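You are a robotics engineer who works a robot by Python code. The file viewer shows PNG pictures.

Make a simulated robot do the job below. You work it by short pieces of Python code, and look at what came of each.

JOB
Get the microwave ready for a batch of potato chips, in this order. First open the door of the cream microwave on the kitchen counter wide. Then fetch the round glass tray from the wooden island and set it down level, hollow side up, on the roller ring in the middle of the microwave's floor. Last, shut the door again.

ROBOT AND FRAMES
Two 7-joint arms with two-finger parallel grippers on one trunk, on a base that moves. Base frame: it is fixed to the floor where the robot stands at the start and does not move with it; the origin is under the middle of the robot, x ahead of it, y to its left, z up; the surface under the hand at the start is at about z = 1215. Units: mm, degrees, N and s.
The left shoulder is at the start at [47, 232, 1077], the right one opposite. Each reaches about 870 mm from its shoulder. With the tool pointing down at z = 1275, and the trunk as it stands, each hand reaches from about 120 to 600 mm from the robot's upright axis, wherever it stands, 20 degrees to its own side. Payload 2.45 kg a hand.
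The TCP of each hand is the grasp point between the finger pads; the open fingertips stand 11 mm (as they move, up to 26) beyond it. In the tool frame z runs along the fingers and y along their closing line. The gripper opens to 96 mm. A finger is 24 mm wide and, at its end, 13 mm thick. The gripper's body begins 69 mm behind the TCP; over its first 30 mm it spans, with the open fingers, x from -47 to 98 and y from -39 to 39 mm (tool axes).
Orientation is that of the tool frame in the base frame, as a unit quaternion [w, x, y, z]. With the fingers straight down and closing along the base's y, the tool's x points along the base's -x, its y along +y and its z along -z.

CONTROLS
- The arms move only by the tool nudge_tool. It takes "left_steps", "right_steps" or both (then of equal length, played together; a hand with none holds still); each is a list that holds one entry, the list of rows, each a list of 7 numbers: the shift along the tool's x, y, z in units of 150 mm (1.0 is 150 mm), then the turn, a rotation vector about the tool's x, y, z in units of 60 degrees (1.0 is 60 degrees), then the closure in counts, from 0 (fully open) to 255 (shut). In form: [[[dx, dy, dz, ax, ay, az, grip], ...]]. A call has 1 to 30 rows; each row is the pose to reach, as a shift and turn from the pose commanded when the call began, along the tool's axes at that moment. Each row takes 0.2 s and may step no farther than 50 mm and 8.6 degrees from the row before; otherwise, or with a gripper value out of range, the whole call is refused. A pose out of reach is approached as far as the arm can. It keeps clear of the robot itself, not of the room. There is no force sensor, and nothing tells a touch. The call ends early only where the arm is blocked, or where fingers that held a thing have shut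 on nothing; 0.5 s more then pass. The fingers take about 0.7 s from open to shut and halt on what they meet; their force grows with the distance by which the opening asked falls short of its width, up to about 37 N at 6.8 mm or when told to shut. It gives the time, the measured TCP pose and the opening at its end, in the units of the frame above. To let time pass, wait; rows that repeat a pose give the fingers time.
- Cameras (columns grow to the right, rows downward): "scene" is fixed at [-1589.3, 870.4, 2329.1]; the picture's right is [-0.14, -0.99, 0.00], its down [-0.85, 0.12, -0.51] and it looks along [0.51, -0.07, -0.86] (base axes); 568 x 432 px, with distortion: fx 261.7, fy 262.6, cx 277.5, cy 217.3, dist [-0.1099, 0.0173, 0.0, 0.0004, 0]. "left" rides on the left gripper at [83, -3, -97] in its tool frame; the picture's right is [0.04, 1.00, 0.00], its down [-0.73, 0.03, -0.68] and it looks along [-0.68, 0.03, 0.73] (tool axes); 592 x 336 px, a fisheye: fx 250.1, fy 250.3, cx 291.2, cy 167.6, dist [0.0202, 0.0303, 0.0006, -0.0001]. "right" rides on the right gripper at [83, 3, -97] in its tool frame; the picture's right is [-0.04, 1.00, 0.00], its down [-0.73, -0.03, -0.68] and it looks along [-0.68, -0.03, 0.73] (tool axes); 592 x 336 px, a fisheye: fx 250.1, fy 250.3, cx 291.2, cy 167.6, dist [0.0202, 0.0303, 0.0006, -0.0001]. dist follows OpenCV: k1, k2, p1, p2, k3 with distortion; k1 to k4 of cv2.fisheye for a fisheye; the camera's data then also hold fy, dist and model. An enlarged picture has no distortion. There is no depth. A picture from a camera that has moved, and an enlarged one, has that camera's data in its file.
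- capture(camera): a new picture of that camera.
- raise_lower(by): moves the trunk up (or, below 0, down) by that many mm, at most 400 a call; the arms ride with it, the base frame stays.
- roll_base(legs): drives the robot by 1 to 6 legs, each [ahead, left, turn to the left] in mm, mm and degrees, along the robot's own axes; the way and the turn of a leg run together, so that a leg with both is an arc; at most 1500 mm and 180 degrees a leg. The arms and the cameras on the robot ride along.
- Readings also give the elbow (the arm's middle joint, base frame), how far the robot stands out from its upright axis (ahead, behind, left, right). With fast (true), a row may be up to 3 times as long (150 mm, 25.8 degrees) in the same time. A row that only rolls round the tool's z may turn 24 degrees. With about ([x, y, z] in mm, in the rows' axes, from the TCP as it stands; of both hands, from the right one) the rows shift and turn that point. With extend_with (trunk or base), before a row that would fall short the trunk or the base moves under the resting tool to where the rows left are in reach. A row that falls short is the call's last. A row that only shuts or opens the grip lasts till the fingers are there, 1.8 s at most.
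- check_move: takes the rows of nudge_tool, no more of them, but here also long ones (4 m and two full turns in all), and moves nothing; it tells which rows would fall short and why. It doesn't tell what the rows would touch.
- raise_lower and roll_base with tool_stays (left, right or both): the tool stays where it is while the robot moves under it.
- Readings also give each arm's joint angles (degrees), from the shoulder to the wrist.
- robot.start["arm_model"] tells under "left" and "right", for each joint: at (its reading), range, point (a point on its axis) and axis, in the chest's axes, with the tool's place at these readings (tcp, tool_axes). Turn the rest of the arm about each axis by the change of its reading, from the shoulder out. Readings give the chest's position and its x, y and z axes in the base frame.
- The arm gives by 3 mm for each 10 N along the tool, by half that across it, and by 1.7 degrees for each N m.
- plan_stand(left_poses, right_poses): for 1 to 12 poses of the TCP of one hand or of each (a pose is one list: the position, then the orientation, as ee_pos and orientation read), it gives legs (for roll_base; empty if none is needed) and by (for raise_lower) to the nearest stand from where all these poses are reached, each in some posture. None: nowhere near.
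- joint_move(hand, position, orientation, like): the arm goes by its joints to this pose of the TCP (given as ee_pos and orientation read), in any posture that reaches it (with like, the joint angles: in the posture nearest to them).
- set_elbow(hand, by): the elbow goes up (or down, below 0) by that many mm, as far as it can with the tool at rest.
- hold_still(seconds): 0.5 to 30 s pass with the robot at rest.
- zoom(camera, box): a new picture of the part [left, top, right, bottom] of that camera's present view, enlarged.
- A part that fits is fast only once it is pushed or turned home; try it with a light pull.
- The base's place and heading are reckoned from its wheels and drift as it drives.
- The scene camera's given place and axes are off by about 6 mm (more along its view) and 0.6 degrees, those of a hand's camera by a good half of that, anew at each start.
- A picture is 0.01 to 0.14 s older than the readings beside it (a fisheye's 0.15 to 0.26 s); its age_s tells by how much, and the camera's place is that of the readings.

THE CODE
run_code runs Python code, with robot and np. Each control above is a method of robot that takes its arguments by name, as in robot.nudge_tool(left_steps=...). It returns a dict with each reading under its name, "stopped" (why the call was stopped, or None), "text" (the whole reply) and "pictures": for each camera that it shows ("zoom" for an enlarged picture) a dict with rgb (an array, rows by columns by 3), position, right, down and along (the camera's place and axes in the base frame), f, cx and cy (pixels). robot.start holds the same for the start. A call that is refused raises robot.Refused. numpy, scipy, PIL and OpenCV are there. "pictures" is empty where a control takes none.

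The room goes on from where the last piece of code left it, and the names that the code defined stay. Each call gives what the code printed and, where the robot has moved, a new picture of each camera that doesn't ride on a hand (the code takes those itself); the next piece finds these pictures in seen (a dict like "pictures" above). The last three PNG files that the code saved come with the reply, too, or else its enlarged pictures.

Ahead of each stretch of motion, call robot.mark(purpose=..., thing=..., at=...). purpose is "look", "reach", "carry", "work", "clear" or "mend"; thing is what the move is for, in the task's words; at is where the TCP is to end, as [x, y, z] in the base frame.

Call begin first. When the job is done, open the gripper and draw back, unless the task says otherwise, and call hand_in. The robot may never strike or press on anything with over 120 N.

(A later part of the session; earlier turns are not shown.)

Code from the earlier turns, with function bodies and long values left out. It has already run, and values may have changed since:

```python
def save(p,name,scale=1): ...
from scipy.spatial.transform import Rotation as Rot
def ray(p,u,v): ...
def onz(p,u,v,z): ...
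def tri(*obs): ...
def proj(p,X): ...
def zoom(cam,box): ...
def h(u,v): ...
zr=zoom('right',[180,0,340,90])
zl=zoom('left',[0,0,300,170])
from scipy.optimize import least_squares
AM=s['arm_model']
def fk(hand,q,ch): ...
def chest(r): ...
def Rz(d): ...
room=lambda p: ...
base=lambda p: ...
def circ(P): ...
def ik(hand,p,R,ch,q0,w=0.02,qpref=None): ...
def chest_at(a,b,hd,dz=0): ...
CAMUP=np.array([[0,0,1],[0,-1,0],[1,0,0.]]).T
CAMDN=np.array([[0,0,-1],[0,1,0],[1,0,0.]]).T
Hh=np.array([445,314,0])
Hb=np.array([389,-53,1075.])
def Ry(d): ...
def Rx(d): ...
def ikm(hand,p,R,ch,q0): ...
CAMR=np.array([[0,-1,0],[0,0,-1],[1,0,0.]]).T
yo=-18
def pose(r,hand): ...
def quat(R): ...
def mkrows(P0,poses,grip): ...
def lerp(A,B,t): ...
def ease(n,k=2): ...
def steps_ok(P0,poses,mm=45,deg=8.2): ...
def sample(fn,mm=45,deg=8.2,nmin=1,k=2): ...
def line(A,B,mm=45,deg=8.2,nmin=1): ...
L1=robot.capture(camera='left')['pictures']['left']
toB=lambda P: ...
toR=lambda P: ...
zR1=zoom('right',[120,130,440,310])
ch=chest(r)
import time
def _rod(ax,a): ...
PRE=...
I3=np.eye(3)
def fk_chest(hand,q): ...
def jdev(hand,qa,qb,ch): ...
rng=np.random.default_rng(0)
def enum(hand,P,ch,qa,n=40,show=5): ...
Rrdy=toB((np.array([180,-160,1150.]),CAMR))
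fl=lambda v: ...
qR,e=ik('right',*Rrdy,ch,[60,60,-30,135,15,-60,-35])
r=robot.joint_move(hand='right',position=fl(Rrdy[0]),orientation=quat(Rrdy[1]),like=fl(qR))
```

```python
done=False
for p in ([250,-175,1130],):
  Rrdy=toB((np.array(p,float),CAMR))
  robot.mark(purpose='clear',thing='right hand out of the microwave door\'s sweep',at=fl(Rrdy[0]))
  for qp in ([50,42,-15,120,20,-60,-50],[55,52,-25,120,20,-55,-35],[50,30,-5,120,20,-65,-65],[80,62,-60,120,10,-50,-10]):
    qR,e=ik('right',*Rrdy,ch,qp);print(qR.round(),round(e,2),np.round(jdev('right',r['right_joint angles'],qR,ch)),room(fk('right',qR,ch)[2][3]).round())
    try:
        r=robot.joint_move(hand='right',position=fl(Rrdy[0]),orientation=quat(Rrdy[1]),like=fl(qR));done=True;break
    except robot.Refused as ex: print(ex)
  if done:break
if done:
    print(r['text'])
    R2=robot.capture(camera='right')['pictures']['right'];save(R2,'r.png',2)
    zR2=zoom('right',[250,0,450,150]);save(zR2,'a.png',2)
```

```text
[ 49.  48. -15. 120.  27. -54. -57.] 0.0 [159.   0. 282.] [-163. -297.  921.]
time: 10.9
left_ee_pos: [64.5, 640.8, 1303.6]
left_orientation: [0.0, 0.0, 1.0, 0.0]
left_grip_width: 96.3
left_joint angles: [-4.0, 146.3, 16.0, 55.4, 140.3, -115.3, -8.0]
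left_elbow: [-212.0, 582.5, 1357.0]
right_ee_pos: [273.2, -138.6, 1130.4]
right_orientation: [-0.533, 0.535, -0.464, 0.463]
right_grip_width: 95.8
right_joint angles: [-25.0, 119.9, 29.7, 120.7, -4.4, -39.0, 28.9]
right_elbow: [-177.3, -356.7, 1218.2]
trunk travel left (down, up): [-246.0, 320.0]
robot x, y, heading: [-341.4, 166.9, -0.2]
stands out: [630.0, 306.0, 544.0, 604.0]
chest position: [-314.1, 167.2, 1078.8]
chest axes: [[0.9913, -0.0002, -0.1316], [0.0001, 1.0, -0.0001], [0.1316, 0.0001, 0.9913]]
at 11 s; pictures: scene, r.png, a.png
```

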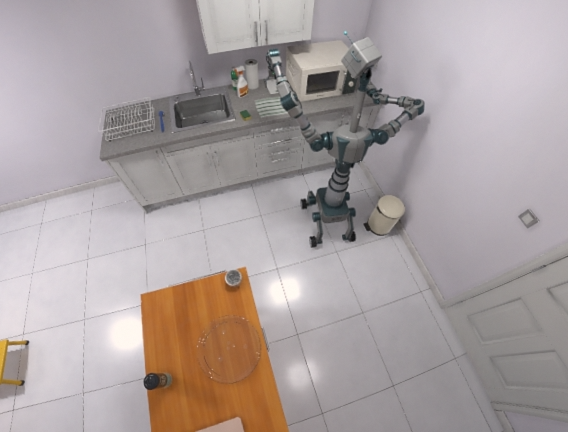

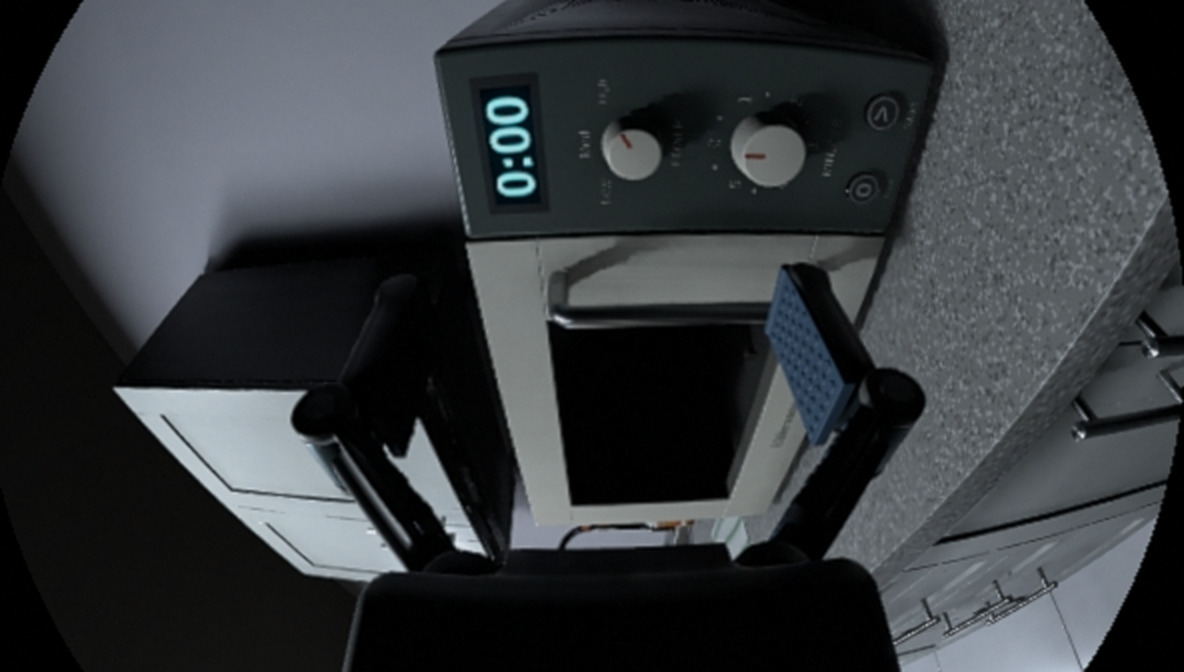

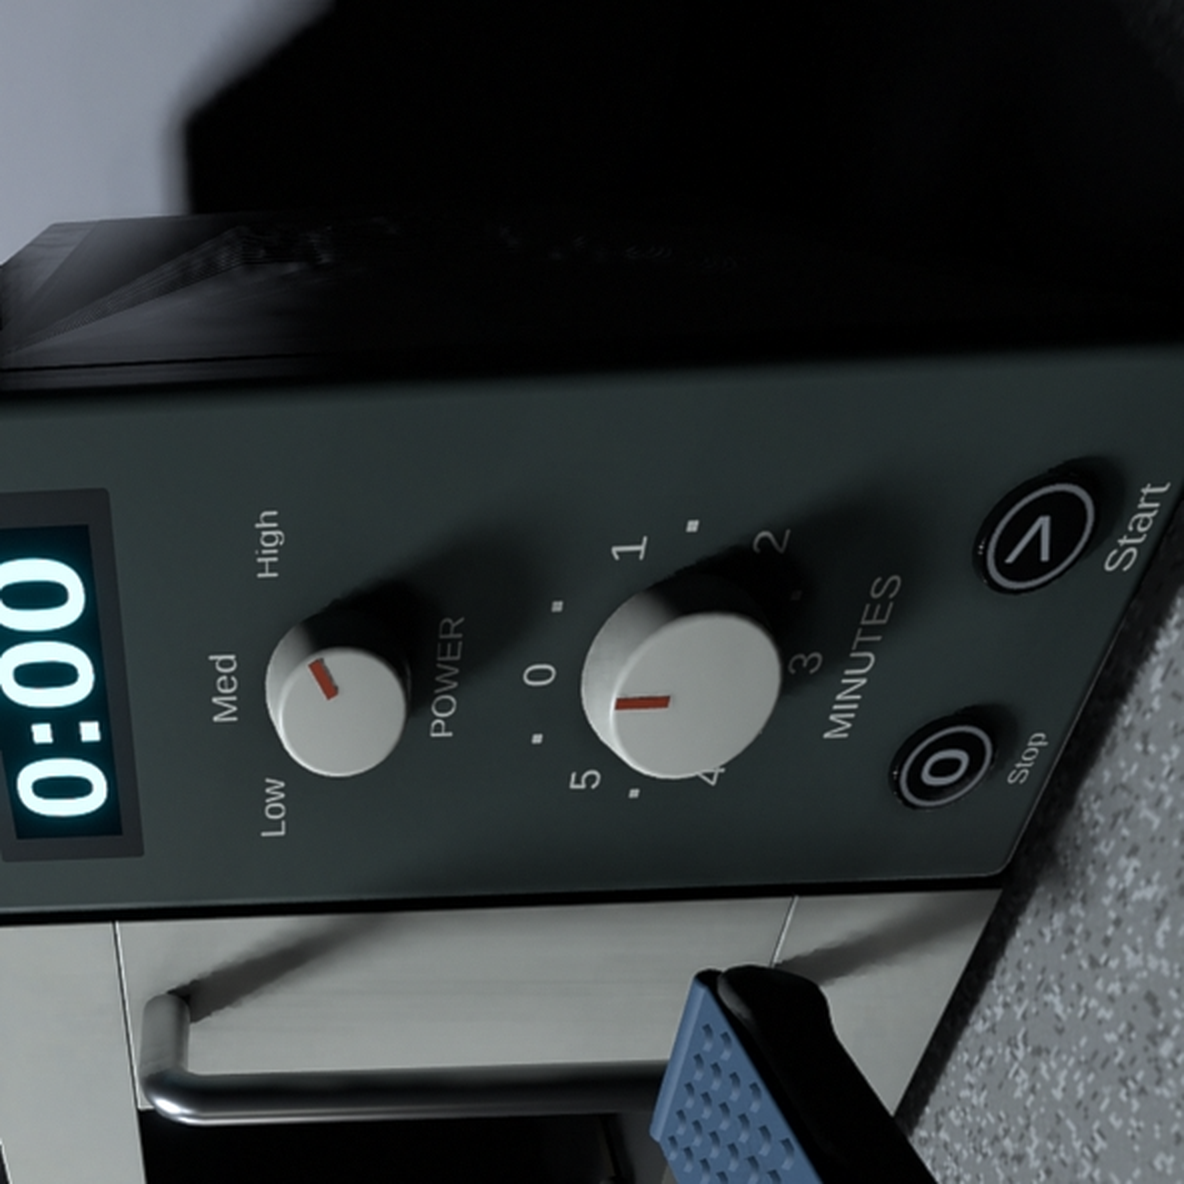

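```python
r2=r;ch=chest(r)
def tri2(*obs):
    A=np.zeros((2,2));b=np.zeros(2);rs=[]
    for ob in obs:
        o,d=ray(*ob);o=room(o)[:2];d=room(d)[:2];d/=np.linalg.norm(d);M=np.eye(2)-np.outer(d,d);A+=M;b+=M@o;rs.append((o,M))
    X=np.linalg.solve(A,b);return X,[round(float(np.linalg.norm(M@(X-o))),1) for o,M in rs]
def ona(p,u,v,val,ax=0):
    o,d=ray(p,u,v);o=room(o);d=room(d);return o+d*(val-o[ax])/d[ax]
print('bar',tri2((zR2,*h(420,1094)),(zl,*h(200,775))))
for n,o in dict(ht=[(zl,*h(82,911)),(zr,*h(618,778)),(zR2,*h(168,1008))],dtr=[(zr,*h(254,1046)),(R2,*h(467,241))],dtl=[(zl,*h(843,866)),(R2,*h(536,525)),(L1,*h(296,463))],wtl=[(R2,*h(571,505)),(zR1,451,325.5),(L1,*h(257,459))],wbl=[(R2,*h(729,499)),(zR1,419.5,205),(zl,*h(921,778))],dbl=[(zR1,442.5,173),(zl,*h(1020,754))]).items():
    X,e=tri(*o);print(n,room(X),e)
from scipy.interpolate import CubicSpline
from scipy.spatial.transform import RotationSpline
def spline(keys):
    d=[max(np.linalg.norm(b[0]-a[0])/45,np.degrees(Rot.from_matrix(a[1].T@b[1]).magnitude())/8.2) for a,b in zip(keys,keys[1:])]
    T=np.r_[0,np.cumsum(d)]/sum(d)
    cs=CubicSpline(T,np.array([k[0] for k in keys]),bc_type='natural');rs=RotationSpline(T,Rot.from_matrix(np.array([k[1] for k in keys])))
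    return lambda t:(cs(t),rs(min(t,1.)).as_matrix())
PL=pose(r,'left');Hb=np.array([389,-53,1085.])
def doorpose(th,R0,H=None):
    H=Hh if H is None else H
    return toB((H+Rz(-th)@(Hb-H),Rz(-th+yo)@R0))
for nm,R0_ in(('up',CAMUP),('dn',CAMDN)):
  for via,yy,pit in (([150,370,1170],-70,20),([200,330,1160],-55,25),([220,330,1150],-45,10),([200,400,1080],-60,35),([220,350,1080],-45,45)):
    G=doorpose(0,R0_)
    fn=spline([PL,toB((np.array(via,float),Rz(yy)@Ry(pit)@R0_)),(G[0]-G[1][:,2]*90,G[1])])
    ps=[fn(t) for t in np.linspace(0,1,19)[1:]]+[doorpose(th,R0_) for th in range(0,101,10)]
    c=robot.check_move(left_steps=mkrows(PL,ps,0));print(nm,via,yy,pit,c['text'][:230])
```

```text
bar (array([383.31, -60.59]), [0.0, 0.0])
ht [ 426.81  -57.18 1150.84] [5.0, 4.3, 2.9]
dtr [ 431.83  -87.86 1208.72] [0.8, 0.8]
dtl [ 426.21  311.76 1190.82] [8.5, 15.5, 21.9]
wtl [ 429.25  263.22 1163.58] [3.5, 4.0, 3.0]
wbl [430.78 264.69 979.72] [5.0, 6.0, 3.8]
dbl [428.75 314.77 926.24] [0.9, 0.9]
up [150, 370, 1170] -70 20 left hand would fall short: row 1, 2, 3, 4, 5, 15, 16, 17, 18, 19, 20, 21, 22, 23, 26, 27, 28, 29 (row 1: joint 2, 6 at its end (1 is at the shoulder); short by 12.0 mm and 9.0 degrees; another posture of the arm reaches the last 
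up [200, 330, 1160] -55 25 left hand would fall short: row 2, 14, 15, 16, 17, 18, 19, 20, 21, 22, 23, 26, 27, 28, 29 (row 2: joint 2, 6 at its end (1 is at the shoulder); short by 16.0 mm and 12.0 degrees; another posture of the arm reaches the last pose; w
up [220, 330, 1150] -45 10 left hand would fall short: row 1, 2, 14, 15, 16, 17, 18, 19, 20, 21, 22, 23, 26, 27, 28, 29 (row 1: joint 2, 6 at its end (1 is at the shoulder); short by 7.0 mm and 6.0 degrees; another posture of the arm reaches the last pose; 
up [200, 400, 1080] -60 35 left hand would fall short: row 14, 15, 16, 17, 18, 19, 20, 21, 22, 23, 26, 27, 28, 29 (row 14: joint 2, 5 at its end (1 is at the shoulder); short by 17.0 mm and 2.0 degrees; another posture of the arm reaches the last pose; with
up [220, 350, 1080] -45 45 left hand would fall short: row 13, 14, 15, 16, 17, 18, 19, 20, 21, 22, 23, 26, 27, 28, 29 (row 13: joint 2, 7 at its end (1 is at the shoulder); short by 21.0 mm and 3.0 degrees; another posture of the arm reaches the last pose; 
dn [150, 370, 1170] -70 20 left hand would fall short: row 14, 15, 16, 17, 18, 19, 20, 21, 22, 23 (row 14: joint 2, 5 at its end (1 is at the shoulder); short by 9.0 mm and 1.0 degrees; another posture of the arm reaches the last pose; with extend_with the 
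dn [200, 330, 1160] -55 25 left hand would fall short: row 13, 14, 15, 16, 17, 18, 19, 20, 21, 22, 23 (row 13: joint 2, 5 at its end (1 is at the shoulder); short by 27.0 mm and 3.0 degrees; another posture of the arm reaches the last pose; with extend_with
dn [220, 330, 1150] -45 10 left hand would fall short: row 15, 16, 17, 18, 19, 20, 21, 22, 23, 26, 27, 28, 29 (row 15: joint 1, 2 at its end (1 is at the shoulder); short by 16.0 mm and 1.0 degrees; another posture of the arm reaches the last pose; with ext
dn [200, 400, 1080] -60 35 left hand would fall short: row 14, 15, 16, 17, 18, 19, 20, 21, 22, 23 (row 14: joint 2, 5 at its end (1 is at the shoulder); short by 51.0 mm and 7.0 degrees; another posture of the arm reaches the last pose; with extend_with the
dn [220, 350, 1080] -45 45 left hand would fall short: row 15, 16, 17, 18, 19, 20, 21, 22, 23, 26, 27, 28, 29 (row 15: joint 1, 2 at its end (1 is at the shoulder); short by 39.0 mm and 6.0 degrees; another posture of the arm reaches the last pose; with ext
at 11 s; pictures: scene
```

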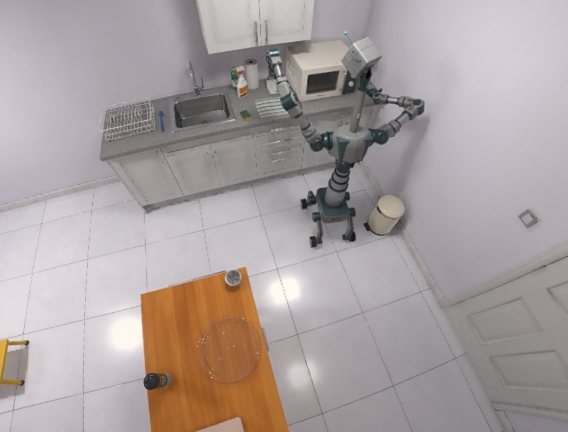

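```python
def jac(hand,q,ch):
    m=AM[hand];R=I3;t=np.zeros(3);pts=[];axs=[]
    for i,((K,K2),p) in enumerate(PRE[hand]):
        pts.append(R@p+t);axs.append(R@np.array(m['axis'][i]));a=np.radians(q[i]-m['at'][i]);Ri=I3+np.sin(a)*K+(1-np.cos(a))*K2
        t=R@(p-Ri@p)+t;R=R@Ri
    P=R@np.array(m['tcp'])+t;axs=np.array(axs);pts=np.array(pts)
    J=np.r_[ch[1]@np.cross(axs,P-pts).T/1000,ch[1]@axs.T]
    return ch[1]@P+ch[0],ch[1]@R@np.array(m['tool_axes']).T,J,pts@ch[1].T+ch[0]
Hb=np.array([385,-58,1085.])
def optpath(hand,qa,G,qg,ch,N=12,wn=3.,wc=0.5):
    lo,hi=np.array(AM[hand]['range']).T
    qa=np.clip(np.array(qa,float),lo,hi)
    X0=np.array([qa+(qg-qa)*t for t in np.linspace(0,1,N+1)[1:]])
    def f(x):
        Q=np.r_[[qa],x.reshape(N,7)];D=[jac(hand,q,ch) for q in Q];res=[]
        for i in range(N):
            dq=Q[i+1]-Q[i];n=np.linalg.svd(D[i][2]+D[i+1][2])[2][-1];pr=room(D[i+1][0])
            res+= [0.5*dq,wn*n*(n@dq),wc*(D[i+1][0]-D[i][0]),50*(D[i+1][1]-D[i][1]).ravel(),[max(0,1030-pr[2]),max(0,pr[0]-310)]]
        res+=[5*(D[-1][0]-G[0]),1000*(D[-1][1]-G[1]).ravel()]
        return np.concatenate(res)
    rr=least_squares(f,np.clip(X0,lo+5,hi-5).ravel(),bounds=(np.tile(lo+4,N),np.tile(hi-4,N)),max_nfev=40)
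    return np.r_[[qa],rr.x.reshape(N,7)]
t0=time.time();paths={}
for nm,R0_,qg in(('up',CAMUP,[80,-4,-70,80,-11,-69,-104]),('dn',CAMDN,[80,-4,-70,80,-11,-69,76])):
    G=doorpose(0,R0_);G=(G[0]-G[1][:,2]*90,G[1])
    Q=optpath('left',r['left_joint angles'],G,np.array(qg,float),ch)
    keys=[]
    for q in Q:
        P,Rm,pts=fk('left',q,ch);keys.append((P,Rot.from_matrix(Rm).as_matrix()));print(q.round(),room(P).round(),room(Rm[:,2]),room(pts[3]).round())
    keys[0]=PL;keys[-1]=G;fn=spline(keys);paths[nm]=fn
    ps=[fn(t) for t in np.linspace(0,1,19)[1:]]+[doorpose(th,R0_) for th in range(0,101,10)]
    c=robot.check_move(left_steps=mkrows(PL,ps,0));print(nm,len(sample(fn)),c['text'][:300],time.time()-t0)
```

```text
[  -4.  146.   16.   55.  140. -115.   -8.] [ 150.  623. 1309.] [ 0.01  0.   -1.  ] [-128.  604. 1357.]
[ 10. 138.  19.  82. 133. -94. -10.] [ 152.  591. 1280.] [ 0.3   0.01 -0.95] [-191.  653. 1341.]
[ 22. 126.  19. 104. 121. -77. -13.] [ 154.  558. 1250.] [ 0.58 -0.07 -0.81] [-225.  707. 1290.]
[ 33. 111.  14. 121. 105. -65. -17.] [ 155.  523. 1220.] [ 0.77 -0.22 -0.6 ] [-223.  754. 1208.]
[ 54.  87.  -1. 132.  85. -67. -24.] [ 163.  481. 1193.] [ 0.84 -0.37 -0.4 ] [-156.  770. 1088.]
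[ 68.  71. -17. 136.  69. -75. -32.] [ 181.  422. 1177.] [ 0.85 -0.4  -0.34] [ -74.  736. 1044.]
[ 76.  58. -30. 137.  55. -81. -40.] [ 200.  359. 1164.] [ 0.86 -0.4  -0.31] [ -10.  689. 1033.]
[ 82.  47. -42. 134.  42. -85. -49.] [ 218.  295. 1151.] [ 0.88 -0.38 -0.29] [  37.  637. 1033.]
[ 86.  38. -54. 129.  31. -87. -58.] [ 236.  230. 1139.] [ 0.9  -0.36 -0.26] [  70.  582. 1040.]
[ 90.  28. -65. 122.  21. -87. -67.] [ 253.  165. 1126.] [ 0.92 -0.33 -0.22] [  92.  527. 1052.]
[ 94.  19. -75. 112.  13. -85. -75.] [ 269.  100. 1112.] [ 0.94 -0.31 -0.16] [ 104.  471. 1066.]
[ 97.  10. -83. 100.   7. -81. -82.] [ 284.   35. 1099.] [ 0.95 -0.3  -0.08] [ 105.  413. 1081.]
[100.  -1. -91.  85.   2. -76. -89.] [ 299.  -29. 1085.] [ 0.95 -0.31 -0.  ] [  95.  353. 1091.]
up 30 left hand would fall short: row 15, 16, 17, 18, 19, 20, 21, 22, 23, 26 (row 15: joint 1, 2 at its end (1 is at the shoulder); short by 53.0 mm and 13.0 degrees; another posture of the arm reaches the last pose; with extend_with the robot looks for a place from which the rows are in reach) 5.870076894760132
[  -4.  146.   16.   55.  140. -115.   -8.] [ 150.  623. 1309.] [ 0.01  0.   -1.  ] [-128.  604. 1357.]
[  8. 136.  19.  77. 141. -97.   1.] [ 151.  586. 1279.] [ 0.25 -0.17 -0.95] [-181.  662. 1331.]
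[ 19. 123.  18.  96. 137. -79.   7.] [ 152.  549. 1249.] [ 0.45 -0.35 -0.82] [-209.  717. 1275.]
[ 31. 108.  13. 112. 126. -64.  14.] [ 154.  510. 1219.] [ 0.6  -0.52 -0.61] [-210.  759. 1192.]
[ 51.  86.  -1. 124. 106. -61.  25.] [ 162.  464. 1194.] [ 0.67 -0.62 -0.42] [-153.  769. 1083.]
[ 64.  73. -14. 129.  88. -64.  34.] [ 180.  406. 1178.] [ 0.69 -0.63 -0.36] [ -86.  742. 1043.]
[ 70.  61. -25. 131.  71. -67.  42.] [ 200.  345. 1165.] [ 0.72 -0.62 -0.31] [ -27.  701. 1022.]
[ 74.  49. -34. 131.  54. -71.  48.] [ 218.  283. 1152.] [ 0.76 -0.59 -0.28] [  22.  648. 1007.]
[ 76.  38. -42. 128.  38. -75.  53.] [ 236.  221. 1139.] [ 0.8  -0.56 -0.23] [ 58. 589. 995.]
[ 77.  27. -50. 122.  22. -77.  56.] [ 253.  158. 1126.] [ 0.84 -0.51 -0.19] [ 80. 526. 985.]
[ 77.  17. -57. 113.   8. -77.  59.] [ 269.   95. 1113.] [ 0.88 -0.45 -0.13] [ 90. 462. 979.]
[ 78.   6. -63. 101.  -4. -76.  63.] [ 285.   32. 1099.] [ 0.92 -0.38 -0.07] [ 89. 399. 978.]
[ 79.  -4. -68.  85. -15. -74.  68.] [ 299.  -30. 1085.] [ 0.95 -0.31 -0.  ] [ 77. 335. 983.]
dn 24 left hand would fall short: row 15, 16, 17, 18, 19, 20, 21, 22, 23, 26, 27, 28, 29 (row 15: joint 1, 2 at its end (1 is at the shoulder); short by 28.0 mm and 2.0 degrees; another posture of the arm reaches the last pose; with extend_with the robot looks for a place from which the rows are in reach) 11.099864482879639
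at 11 s; pictures: scene
```

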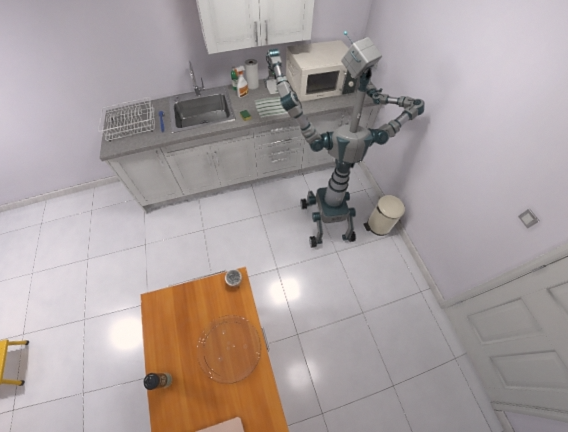

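```python
done=False
for nm,R0_,qg in(('up',CAMUP,[90,5,-65,100,0,-70,-100]),('dn',CAMDN,[90,5,-65,100,0,-70,80])):
    T=toB((np.array([235,15,1280.]),Rz(-25)@Ry(10)@R0_))
    qL,e=ik('left',*T,ch,qg);print(nm,qL.round(),e)
    robot.mark(purpose='reach',thing='microwave door handle',at=fl(base(Hb)))
    try:
        r=robot.joint_move(hand='left',position=fl(T[0]),orientation=quat(T[1]),like=fl(qL));done=True;break
    except robot.Refused as ex: print(ex)
if done:
    print(r['text'])
    L2=robot.capture(camera='left')['pictures']['left'];save(L2,'l.png',2)
```

```text
up [ 107.    1.  -59.   92.   26.  -87. -122.] 0.0073720489890842225
it found no way there; nothing moved
dn [107.   1. -59.  92.  26. -87.  58.] 0.0073718714216478185
it found no way there; nothing moved
at 11 s; pictures: scene
```

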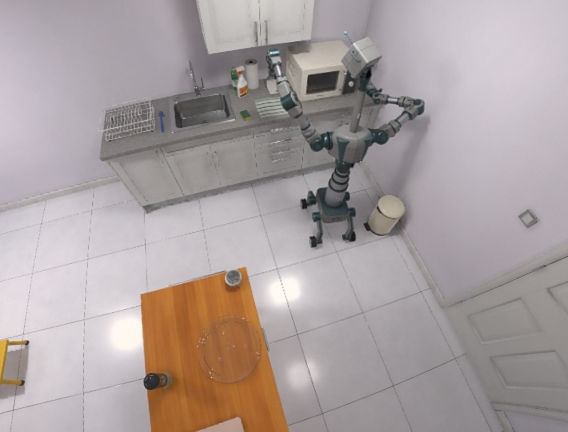

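```python
def emu(hand,q,poses,ch,bias=0.,qref=None,sub=6):
    lo,hi=np.array(AM[hand]['range']).T;q=np.clip(np.array(q,float),lo,hi);out=[]
    qref=(lo+hi)/2 if qref is None else np.array(qref,float)
    for P in poses:
        for it in range(sub):
            p,R,J,pts=jac(hand,q,ch);e=np.r_[(P[0]-p)/1000,Rot.from_matrix(P[1]@R.T).as_rotvec()]*(1/(sub-it) if it<sub-2 else 1)
            free=np.ones(7,bool)
            for k in range(3):
                Jf=J*free;Jp=Jf.T@np.linalg.inv(Jf@Jf.T+1e-4*np.eye(6))
                dq=np.degrees(Jp@e)+(np.eye(7)-Jp@Jf)@(bias*(qref-q)*free)
                bad=((q+dq>hi)|(q+dq<lo))&free
                if not bad.any():break
                free&=~bad
            q=np.clip(q+dq,lo,hi)
        out.append((q.copy(),np.linalg.norm(jac(hand,q,ch)[0]-P[0])))
    return out
fn=paths['dn'];ps=[fn(t) for t in np.linspace(0,1,19)[1:]]+[doorpose(th,CAMDN) for th in range(0,101,10)]
for b in (0,0.02):
    o=emu('left',r['left_joint angles'],ps,ch,b)
    for i in range(1,29,3): print(b,i+1,o[i][0].round(),round(o[i][1]))
qa=np.array(r['left_joint angles']);qb=np.array([79,-4,-68,85,-15,-74,68.])
ps=[fk('left',qa+(qb-qa)*t,ch)[:2] for t in np.linspace(0,1,19)[1:]]+[doorpose(th,CAMDN) for th in range(0,101,10)]
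print(robot.check_move(left_steps=mkrows(PL,ps,0))['text'])
```

```text
0 2 [  8. 137.  18.  77. 142. -97.   0.] 0
0 5 [ 26. 118.  13. 104. 135. -70.   8.] 0
0 8 [ 34. 103.   3. 126. 113. -39.  20.] 0
0 11 [-11. 126.  34. 131.  43. -22.  96.] 0
0 14 [-44. 147.  63. 122.  25. -53. 111.] 0
0 17 [-61. 147.  76. 120.  14. -68. 102.] 148
0 20 [-61. 147.  73. 116.   7. -58. 104.] 193
0 23 [-65. 147.  73. 128.  -8. -44. 112.] 4
0 26 [-66. 118.  78. 143. -61.  -4. 158.] 79
0 29 [-66. 136.  95. 144. 135.  -4. -24.] 387
0.02 2 [   6.  133.   25.   77.  137. -100.    4.] 0
0.02 5 [ 19. 110.  27. 104. 127. -76.  14.] 0
0.02 8 [ 25.  95.  16. 126. 107. -47.  25.] 0
0.02 11 [-16. 122.  40. 131.  48. -26.  89.] 0
0.02 14 [-47. 146.  66. 122.  26. -54. 108.] 0
0.02 17 [-58. 146.  74. 121.  15. -67. 103.] 158
0.02 20 [-58. 146.  71. 117.   8. -57. 106.] 203
0.02 23 [-63. 147.  71. 128.  -9. -44. 114.] 8
0.02 26 [-65. 118.  77. 143. -62.  -5. 158.] 79
0.02 29 [-64. 100.  69. 102.   3.  88.  87.] 0
left hand would fall short: row 13, 14, 15, 16, 17, 18, 19, 20, 21, 22, 23, 26, 27, 28, 29 (row 13: joint 1, 2 at its end (1 is at the shoulder); short by 7.0 mm and 1.0 degrees; another posture of the arm reaches the last pose; with extend_with the robot looks for a place from which the rows are in reach)
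at 11 s; pictures: scene
```

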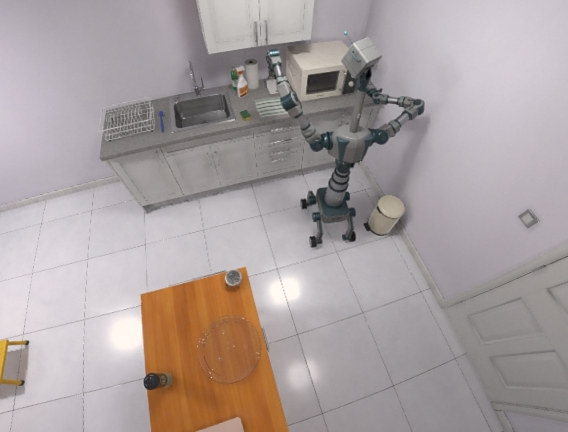

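```python
o=emu('left',r['left_joint angles'],ps,ch,0)
for i in range(1,20,3): print(i+1,o[i][0].round(),round(o[i][1]))
for nm,R0_,qg in(('up',CAMUP,[80,-4,-70,80,-11,-69,-104]),('dn',CAMDN,[80,-4,-70,80,-11,-69,76])):
    G=doorpose(0,R0_);G=(G[0]-G[1][:,2]*90,G[1])
    Q=optpath('left',r['left_joint angles'],G,np.array(qg,float),ch,wn=30,wc=0.4)
    keys=[]
    for q in Q:
        P,Rm,pts=fk('left',q,ch);keys.append((P,Rot.from_matrix(Rm).as_matrix()));print(q.round(),room(P).round(),room(Rm[:,2]),room(pts[3]).round())
    keys[0]=PL;keys[-1]=G;fn=spline(keys);paths[nm]=fn
    ps=[fn(t) for t in np.linspace(0,1,19)[1:]]+[doorpose(th,R0_) for th in range(0,101,10)]
    o=emu('left',r['left_joint angles'],ps,ch,0);print([round(x[1]) for x in o],o[18][0].round(),o[-1][0].round())
    c=robot.check_move(left_steps=mkrows(PL,ps,0));print(nm,len(sample(fn)),c['text'][:300])
```

```text
2 [   6.  133.    1.   59.  128. -108.   -2.] 0
5 [ 12. 115. -19.  64. 115. -93.  10.] 0
8 [-30. 108.   3.  69. 109. -71.  26.] 0
11 [-63. 134.  17.  74. 108. -44.  50.] 0
14 [-66. 147.  43.  87.  61. -53.  90.] 39
17 [-66. 147.  70. 111.  21. -71.  99.] 155
20 [-66. 147.  76. 115.   6. -58. 101.] 186
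[  -4.  146.   16.   55.  140. -115.   -8.] [ 150.  623. 1309.] [ 0.01  0.   -1.  ] [-128.  604. 1357.]
[   5.  136.   16.   71.  132. -101.  -18.] [ 159.  654. 1261.] [ 0.18 -0.01 -0.98] [-166.  661. 1328.]
[ 14. 123.  13.  83. 123. -92. -30.] [ 166.  679. 1213.] [ 0.34 -0.06 -0.94] [-192.  714. 1275.]
[ 26. 109.   8.  91. 114. -87. -45.] [ 173.  696. 1168.] [ 0.46 -0.15 -0.88] [-202.  756. 1199.]
[ 38.  97.   1.  94. 106. -88. -60.] [ 186.  694. 1130.] [ 0.51 -0.23 -0.83] [-187.  771. 1133.]
[ 47.  82.  -1.  99.  93. -93. -70.] [ 214.  656. 1101.] [ 0.55 -0.25 -0.8 ] [-138.  764. 1063.]
[ 60.  71. -14. 109.  78. -95. -71.] [ 244.  576. 1084.] [ 0.61 -0.17 -0.77] [ -83.  739. 1032.]
[ 70.  59. -27. 117.  62. -99. -73.] [ 265.  483. 1077.] [ 0.68 -0.1  -0.73] [ -20.  695. 1017.]
[  78.   46.  -40.  119.   49. -102.  -76.] [ 280.  383. 1076.] [ 0.75 -0.07 -0.66] [  36.  633. 1016.]
[  83.   34.  -52.  117.   35. -101.  -81.] [ 288.  282. 1077.] [ 0.83 -0.08 -0.55] [  76.  565. 1024.]
[ 88.  23. -64. 111.  22. -96. -86.] [ 293.  179. 1080.] [ 0.91 -0.12 -0.4 ] [  98.  496. 1036.]
[ 91.  11. -76. 101.   9. -88. -91.] [ 297.   75. 1082.] [ 0.96 -0.2  -0.21] [ 104.  425. 1050.]
[ 95.  -1. -85.  85.  -2. -76. -94.] [ 299.  -29. 1085.] [ 0.95 -0.31 -0.  ] [  95.  352. 1064.]
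[0, 0, 0, 0, 0, 0, 0, 0, 0, 0, 0, 0, 0, 0, 50, 107, 162, 212, 252, 198, 140, 68, 2, 0, 1, 0, 0, 0, 0] [-58. 147.  71. 113.  11. -63. -76.] [ -25.  113.   17.  102. -164.  -91.   70.]
up 30 left hand would fall short: row 15, 16, 17, 18, 19, 20, 21, 22, 23, 26 (row 15: joint 1, 2 at its end (1 is at the shoulder); short by 54.0 mm and 10.0 degrees; another posture of the arm reaches the last pose; with extend_with the robot looks for a place from which the rows are in reach)
[  -4.  146.   16.   55.  140. -115.   -8.] [ 150.  623. 1309.] [ 0.01  0.   -1.  ] [-128.  604. 1357.]
[  7. 137.  18.  75. 142. -99.  -2.] [ 151.  591. 1279.] [ 0.21 -0.15 -0.96] [-177.  655. 1336.]
[ 17. 126.  17.  92. 139. -83.   3.] [ 151.  558. 1248.] [ 0.39 -0.32 -0.86] [-207.  704. 1291.]
[ 27. 114.  13. 107. 133. -68.   7.] [ 151.  523. 1218.] [ 0.53 -0.48 -0.7 ] [-216.  746. 1226.]
[ 41. 100.   2. 119. 121. -57.  12.] [ 155.  483. 1190.] [ 0.61 -0.6  -0.52] [-200.  771. 1148.]
[ 56.  77.  -6. 126.  97. -64.  25.] [ 172.  430. 1170.] [ 0.65 -0.65 -0.41] [-110.  753. 1047.]
[ 65.  64. -19. 130.  79. -66.  35.] [ 194.  367. 1157.] [ 0.68 -0.64 -0.35] [ -48.  716. 1020.]
[ 71.  52. -29. 131.  60. -70.  43.] [ 215.  302. 1146.] [ 0.72 -0.62 -0.31] [   7.  664. 1002.]
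[ 73.  40. -39. 129.  43. -74.  48.] [ 234.  236. 1134.] [ 0.77 -0.58 -0.26] [ 49. 602. 988.]
[ 75.  28. -47. 123.  26. -76.  52.] [ 253.  169. 1122.] [ 0.82 -0.53 -0.21] [ 75. 535. 977.]
[ 76.  17. -55. 114.  10. -77.  56.] [ 270.  102. 1110.] [ 0.87 -0.46 -0.15] [ 87. 467. 970.]
[ 76.   6. -61. 102.  -4. -76.  60.] [ 285.   36. 1098.] [ 0.92 -0.39 -0.08] [ 86. 399. 969.]
[ 78.  -5. -66.  85. -16. -73.  67.] [ 299.  -30. 1085.] [ 0.95 -0.31 -0.  ] [ 73. 332. 976.]
[0, 0, 0, 0, 0, 0, 0, 0, 0, 5, 0, 45, 91, 136, 180, 216, 239, 278, 302, 240, 163, 93, 23, 0, 1, 0, 0, 0, 0] [-62. 145.  48. 106. 158.  57. -46.] [-28. 109.  24. 102.  13.  90.  74.]
dn 23 left hand would fall short: row 15, 16, 17, 18, 19, 20, 21, 22, 23, 26, 27, 28, 29 (row 15: joint 1, 2 at its end (1 is at the shoulder); short by 26.0 mm and 2.0 degrees; another posture of the arm reaches the last pose; with extend_with the robot looks for a place from which the rows are in reach)
at 11 s; pictures: scene
```

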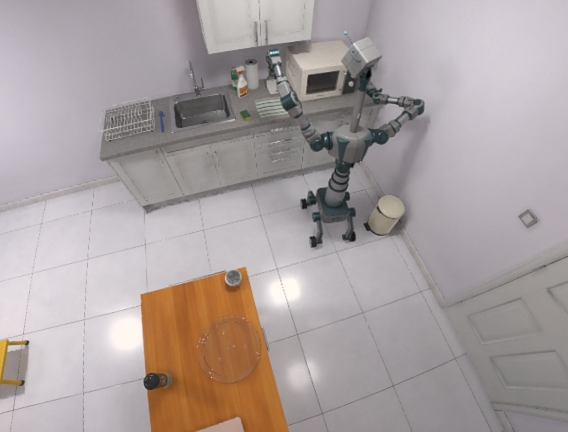

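```python
def mkfn(x,R0_):
    G=doorpose(0,R0_);G=(G[0]-G[1][:,2]*90,G[1])
    ks=[toB((x[i:i+3],Rz(x[i+3])@Ry(x[i+4])@Rx(x[i+5])@CAMDN)) for i in (0,6)]
    return spline([PL]+ks+[G])
def cost(x,R0_,verbose=False):
    fn=mkfn(x,R0_);ps=[fn(t) for t in np.linspace(0,1,25)]
    o=emu('left',r['left_joint angles'],ps[1:]+[doorpose(th,R0_) for th in range(0,101,10)],ch,0,sub=3)
    Q=np.array([a[0] for a in o]);E=np.array([a[1] for a in o]);P=np.array([room(p[0]) for p in ps])
    Ln=np.linalg.norm(np.diff(P,axis=0),axis=1).sum();An=sum(np.degrees(Rot.from_matrix(a[1].T@b[1]).magnitude()) for a,b in zip(ps,ps[1:]))
    i=np.argmax(Q[:,1]<90) if (Q[:,1]<90).any() else np.argmin(Q[:24,1])
    c=Ln/10+An/3+np.maximum(E-1,0).sum()*.3+2*max(0,Q[i,2]+45)+np.maximum(0,1050-P[:,2]).max()+np.maximum(0,P[:,0]-305).max()+np.abs(np.diff(Q,axis=0)).max()*.7+np.maximum(0,Q[:24,3]-133).max()*3
    if verbose:
        print(Ln,An,E.max())
        for k in range(0,len(Q),2): print(Q[k].round(),P[k+1].round() if k<24 else '')
    return c
t0=time.time();best={}
for nm,R0_,rl in(('dn',CAMDN,(-30,-10)),('up',CAMUP,(-90,-150))):
    mu=np.array([80,620,1170,-70,35,rl[0],170,250,1100,-50,10,rl[1]],float);sg=np.array([60,80,60,25,20,30]*2,float)*.8
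    bc,bx=1e9,None
    for g in range(10):
        X=mu+sg*rng.standard_normal((40,12));C=np.array([cost(x,R0_) for x in X]);I=np.argsort(C)[:8]
        if C[I[0]]<bc: bc,bx=C[I[0]],X[I[0]]
        sg=.6*sg+.4*np.sqrt(((X[I]-mu)**2).mean(0));mu=X[I].mean(0)
    best[nm]=bx;print(nm,bc,bx.round(),time.time()-t0);cost(bx,R0_,True)
    fn=mkfn(bx,R0_);ps=[fn(t) for t in np.linspace(0,1,19)[1:]]+[doorpose(th,R0_) for th in range(0,101,10)]
    print(len(sample(fn)),robot.check_move(left_steps=mkrows(PL,ps,0))['text'][:300])
```

```text
dn 150.98283868965763 [  77.  609. 1102.  -58.   44.  -37.  228.  225. 1131.  -53.   22.  -28.] 10.632574319839478
914.5596964086335 122.59136033216258 0.23666732629841017
[   5.  138.   14.   70.  140. -106.   -4.] [ 138.  630. 1266.]
[ 27. 119.   5.  92. 135. -96.   2.] [ 106.  635. 1194.]
[ 67. 109. -30. 106. 132. -88.   1.] [  84.  628. 1135.]
[ 78. 115. -50. 114. 141. -72. -10.] [  78.  602. 1097.]
[ 81. 113. -57. 120. 145. -61. -12.] [  90.  552. 1084.]
[ 78. 105. -54. 125. 141. -51.  -5.] [ 117.  484. 1088.]
[ 76.  89. -46. 126. 122. -47.  17.] [ 152.  404. 1103.]
[ 82.  69. -48. 125.  96. -50.  40.] [ 190.  317. 1120.]
[ 89.  52. -55. 121.  72. -55.  56.] [ 225.  231. 1130.]
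[ 91.  36. -62. 117.  47. -61.  68.] [ 253.  151. 1128.]
[ 92.  21. -69. 109.  23. -69.  75.] [ 274.   77. 1115.]
[ 91.   7. -78.  95.   3. -75.  80.] [ 291.    5. 1096.]
[ 93.  -9. -81.  58.  -5. -57.  83.] 
[ 90.  12. -81. 101.  -0. -59.  80.] 
[ 90.  34. -81. 127.   6. -44.  79.] 
[ 96.  62. -86. 138.  16.  -7.  74.] 
[ 121.   81. -115.  128.    6.   43.   85.] 
[ 121.   79. -116.  102.    4.   88.   86.] 
28 every row is in reach
up 324.61069493974543 [ 123.  566. 1084.  -73.   37.  -86.  175.  290. 1057.  -81.    1.  -95.] 21.78058099746704
874.0592685764564 199.4437531570241 120.7500476098743
[   1.  139.   14.   66.  144. -109.    0.] [ 147.  627. 1263.]
[ 14. 123.   6.  84. 146. -96.  14.] [ 131.  625. 1185.]
[ 39. 108. -15.  98. 145. -84.  25.] [ 123.  603. 1120.]
[ 54. 108. -39. 109. 155. -66.  20.] [ 124.  550. 1076.]
[ 55.  99. -44. 117. 161. -51.  17.] [ 138.  462. 1057.]
[ 55.  81. -43. 120. 155. -39.  23.] [ 159.  358. 1054.]
[ 59.  63. -49. 119. 148. -26.  30.] [ 183.  261. 1058.]
[ 63.  50. -57. 117. 145.  -8.  36.] [ 206.  181. 1063.]
[ 66.  38. -64. 115. 148.  13.  40.] [ 227.  118. 1068.]
[ 67.  25. -65. 111. 154.  34.  41.] [ 248.   67. 1072.]
[ 66.  11. -62. 104. 157.  52.  45.] [ 269.   24. 1077.]
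[ 67.  -4. -57.  93. 157.  65.  50.] [ 289.  -13. 1082.]
[ 77. -16. -51.  59. 155.  53.  61.] 
[ 45. -20. -40.  99. 161.  53.  22.] 
[ 128.   33. -125.  141.  161.   39.  125.] 
[ 114.   61. -107.  138.  133.   10.  141.] 
[ 33.  63. -12. 128. 145. -51. 126.] 
[ 38.  61.  -9. 102. 160. -93. 117.] 
33 left hand would fall short: row 21, 22, 23, 24, 25, 26, 27, 28, 29 (row 21: joint 2, 5 at its end (1 is at the shoulder); short by 38.0 mm and 7.0 degrees; another posture of the arm reaches the last pose; with extend_with the robot looks for a place from which the rows are in reach)
at 11 s; pictures: scene
```

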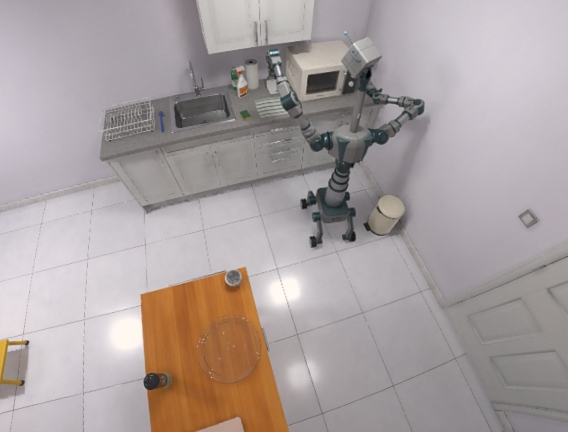

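```python
fn=mkfn(best['dn'],CAMDN);ps=sample(fn)
rows=mkrows(PL,ps,[0]*(len(ps)-8)+[85]*8)
c=robot.check_move(left_steps=rows);print(c['text'])
if 'every row' in c['text']:
    robot.mark(purpose='reach',thing='microwave door handle',at=fl(base(Hb)))
    r=robot.nudge_tool(left_steps=rows);CL=ps[-1]
    print(r['text'],CL[0],list(r['pictures']))
    L3=robot.capture(camera='left')['pictures']['left'];save(L3,'l.png',2)
    R3=robot.capture(camera='right')['pictures']['right'];save(R3,'r.png',2)
    zL3=zoom('left',[190,0,390,130]);save(zL3,'a.png',2)
```

```text
every row is in reach
time: 17.6
left_ee_pos: [300.6, 12.6, 1088.0]
left_orientation: [0.705, 0.062, 0.703, -0.059]
left_grip_width: 63.8
left_joint angles: [91.1, -1.2, -80.5, 86.4, -5.3, -76.9, 80.5]
left_elbow: [43.3, 361.2, 1043.0]
right_ee_pos: [273.2, -137.9, 1130.6]
right_orientation: [-0.533, 0.535, -0.464, 0.463]
right_grip_width: 95.8
right_joint angles: [-24.4, 120.1, 29.6, 121.1, -3.8, -39.3, 28.6]
right_elbow: [-176.5, -355.8, 1220.3]
left joints allow a turn about the tool's z of: [210.0, -130.0]
trunk travel left (down, up): [-246.0, 320.0]
robot x, y, heading: [-341.4, 166.9, -0.2]
stands out: [675.0, 307.0, 286.0, 607.0]
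chest position: [-312.1, 164.5, 1078.0]
chest axes: [[0.991, 0.0001, -0.134], [0.0002, 1.0, 0.0028], [0.134, -0.0028, 0.991]] [ 300.65   12.82 1085.  ] []
at 18 s; pictures: scene, l.png, r.png, a.png
```

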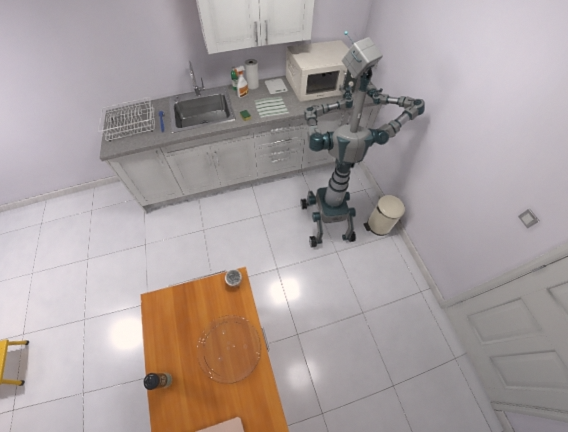

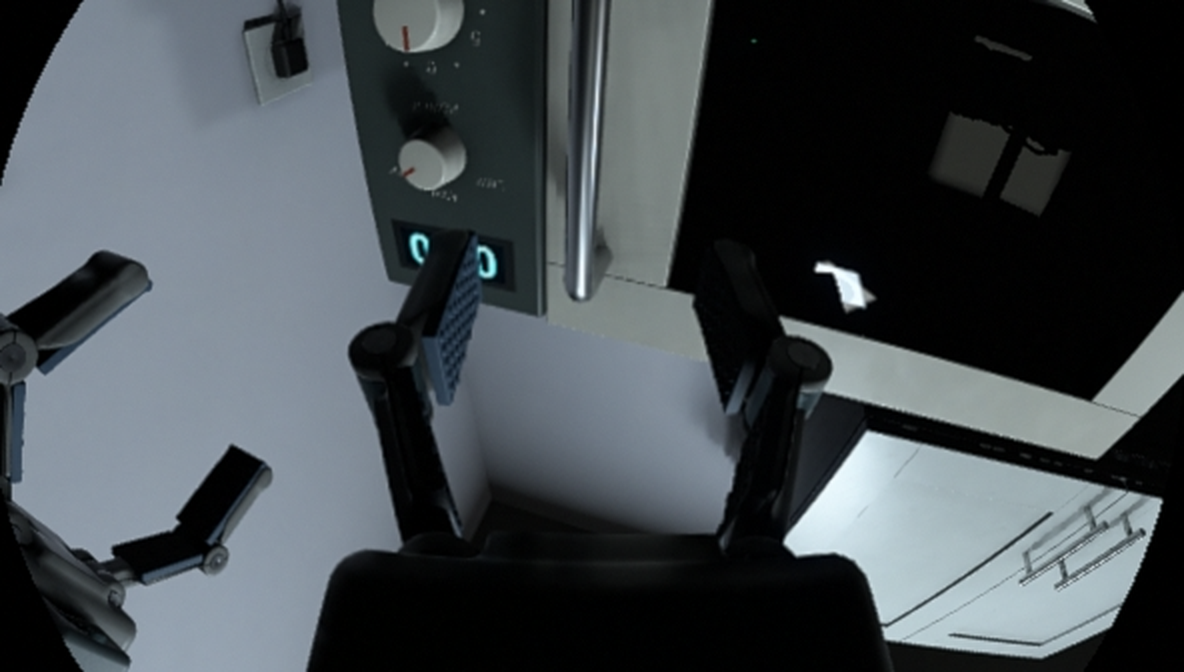

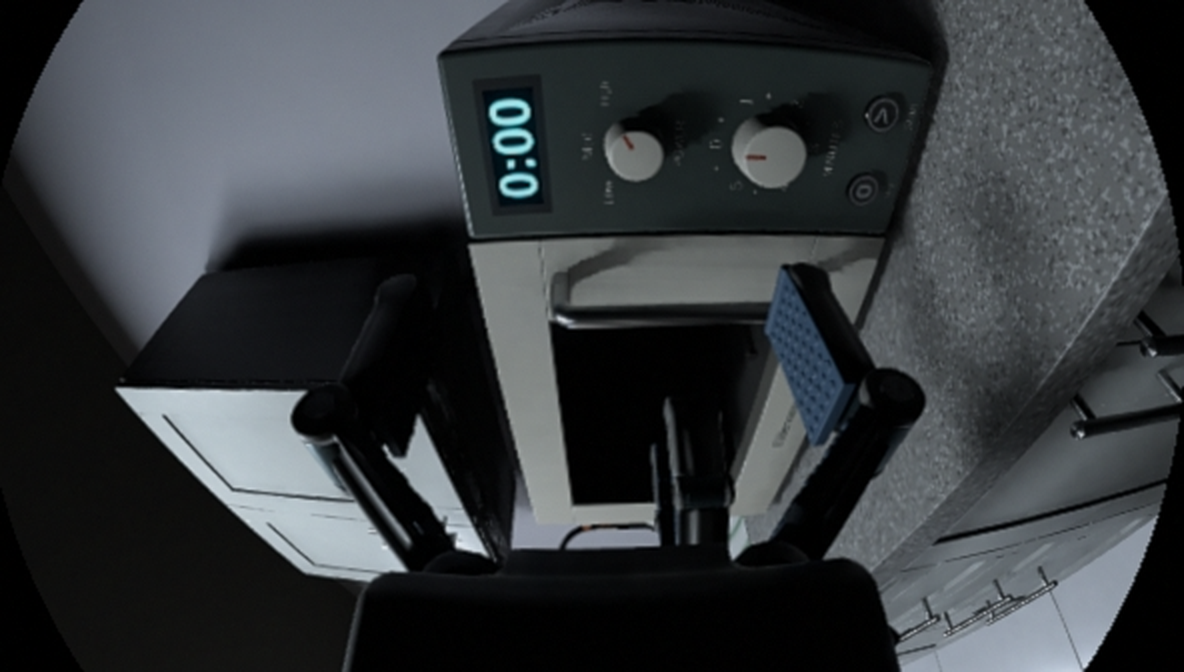

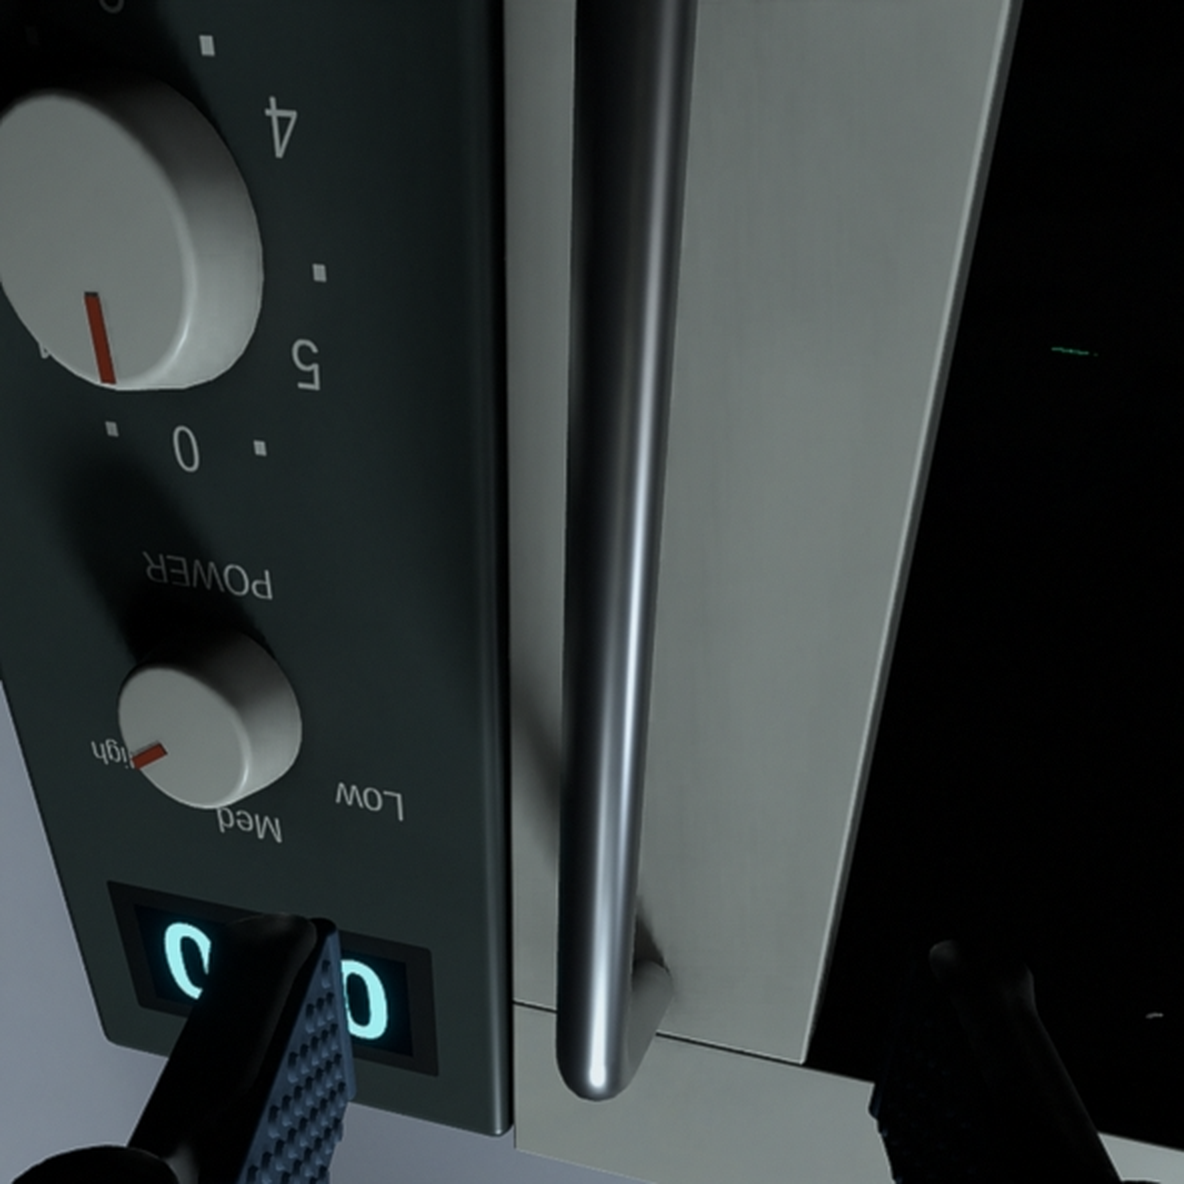

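```python
r3=r
print('bar',tri2((zR2,*h(420,1094)),(zL3,*h(616,500))),tri2((zR2,*h(420,1094)),(zL3,*h(634,50))))
print('bar edges',ona(zL3,*h(575,50),386),ona(zL3,*h(693,50),386))
for n,o in dict(dot1=[(zR2,*h(537,738)),(zL3,*h(260,448))],dot2=[(zR2,*h(557,606)),(zL3,*h(112,429))],dot3=[(zR2,*h(634,793)),(zL3,*h(319,272))],wtr=[(zR2,*h(138,1109)),(zL3,*h(804,1063))],seam=[(zR2,*h(116,922)),(zL3,*h(513,1001))],dtl=[(R3,*h(537,523)),(L3,*h(1096,459))],wtl=[(R3,*h(572,504)),(L3,*h(1092,400))]).items():
    X,e=tri(*o);print(n,room(X),e)
print('left edge',ona(R3,*h(537,523),429),ona(L3,*h(1096,459),429))
```

```text
bar (array([386.98, -57.44]), [0.0, 0.0]) (array([386.94, -57.48]), [0.0, 0.0])
bar edges [ 386.    -64.25 1005.76] [ 386.    -50.3  1005.29]
dot1 [ 423.98 -137.29 1056.29] [3.9, 3.9]
dot2 [ 424.08 -167.94 1056.37] [3.8, 3.8]
dot3 [ 423.97 -122.17 1029.86] [4.0, 4.0]
wtr [ 423.    -21.25 1162.8 ] [2.9, 2.9]
seam [ 423.45  -89.32 1163.31] [3.2, 3.2]
dtl [ 420.55  294.79 1205.1 ] [4.2, 4.2]
wtl [ 422.74  250.51 1160.7 ] [4.3, 4.3]
left edge [ 429.    303.15 1205.05] [ 429.    313.47 1218.  ]
at 18 s; pictures: none, as the robot has not moved
```

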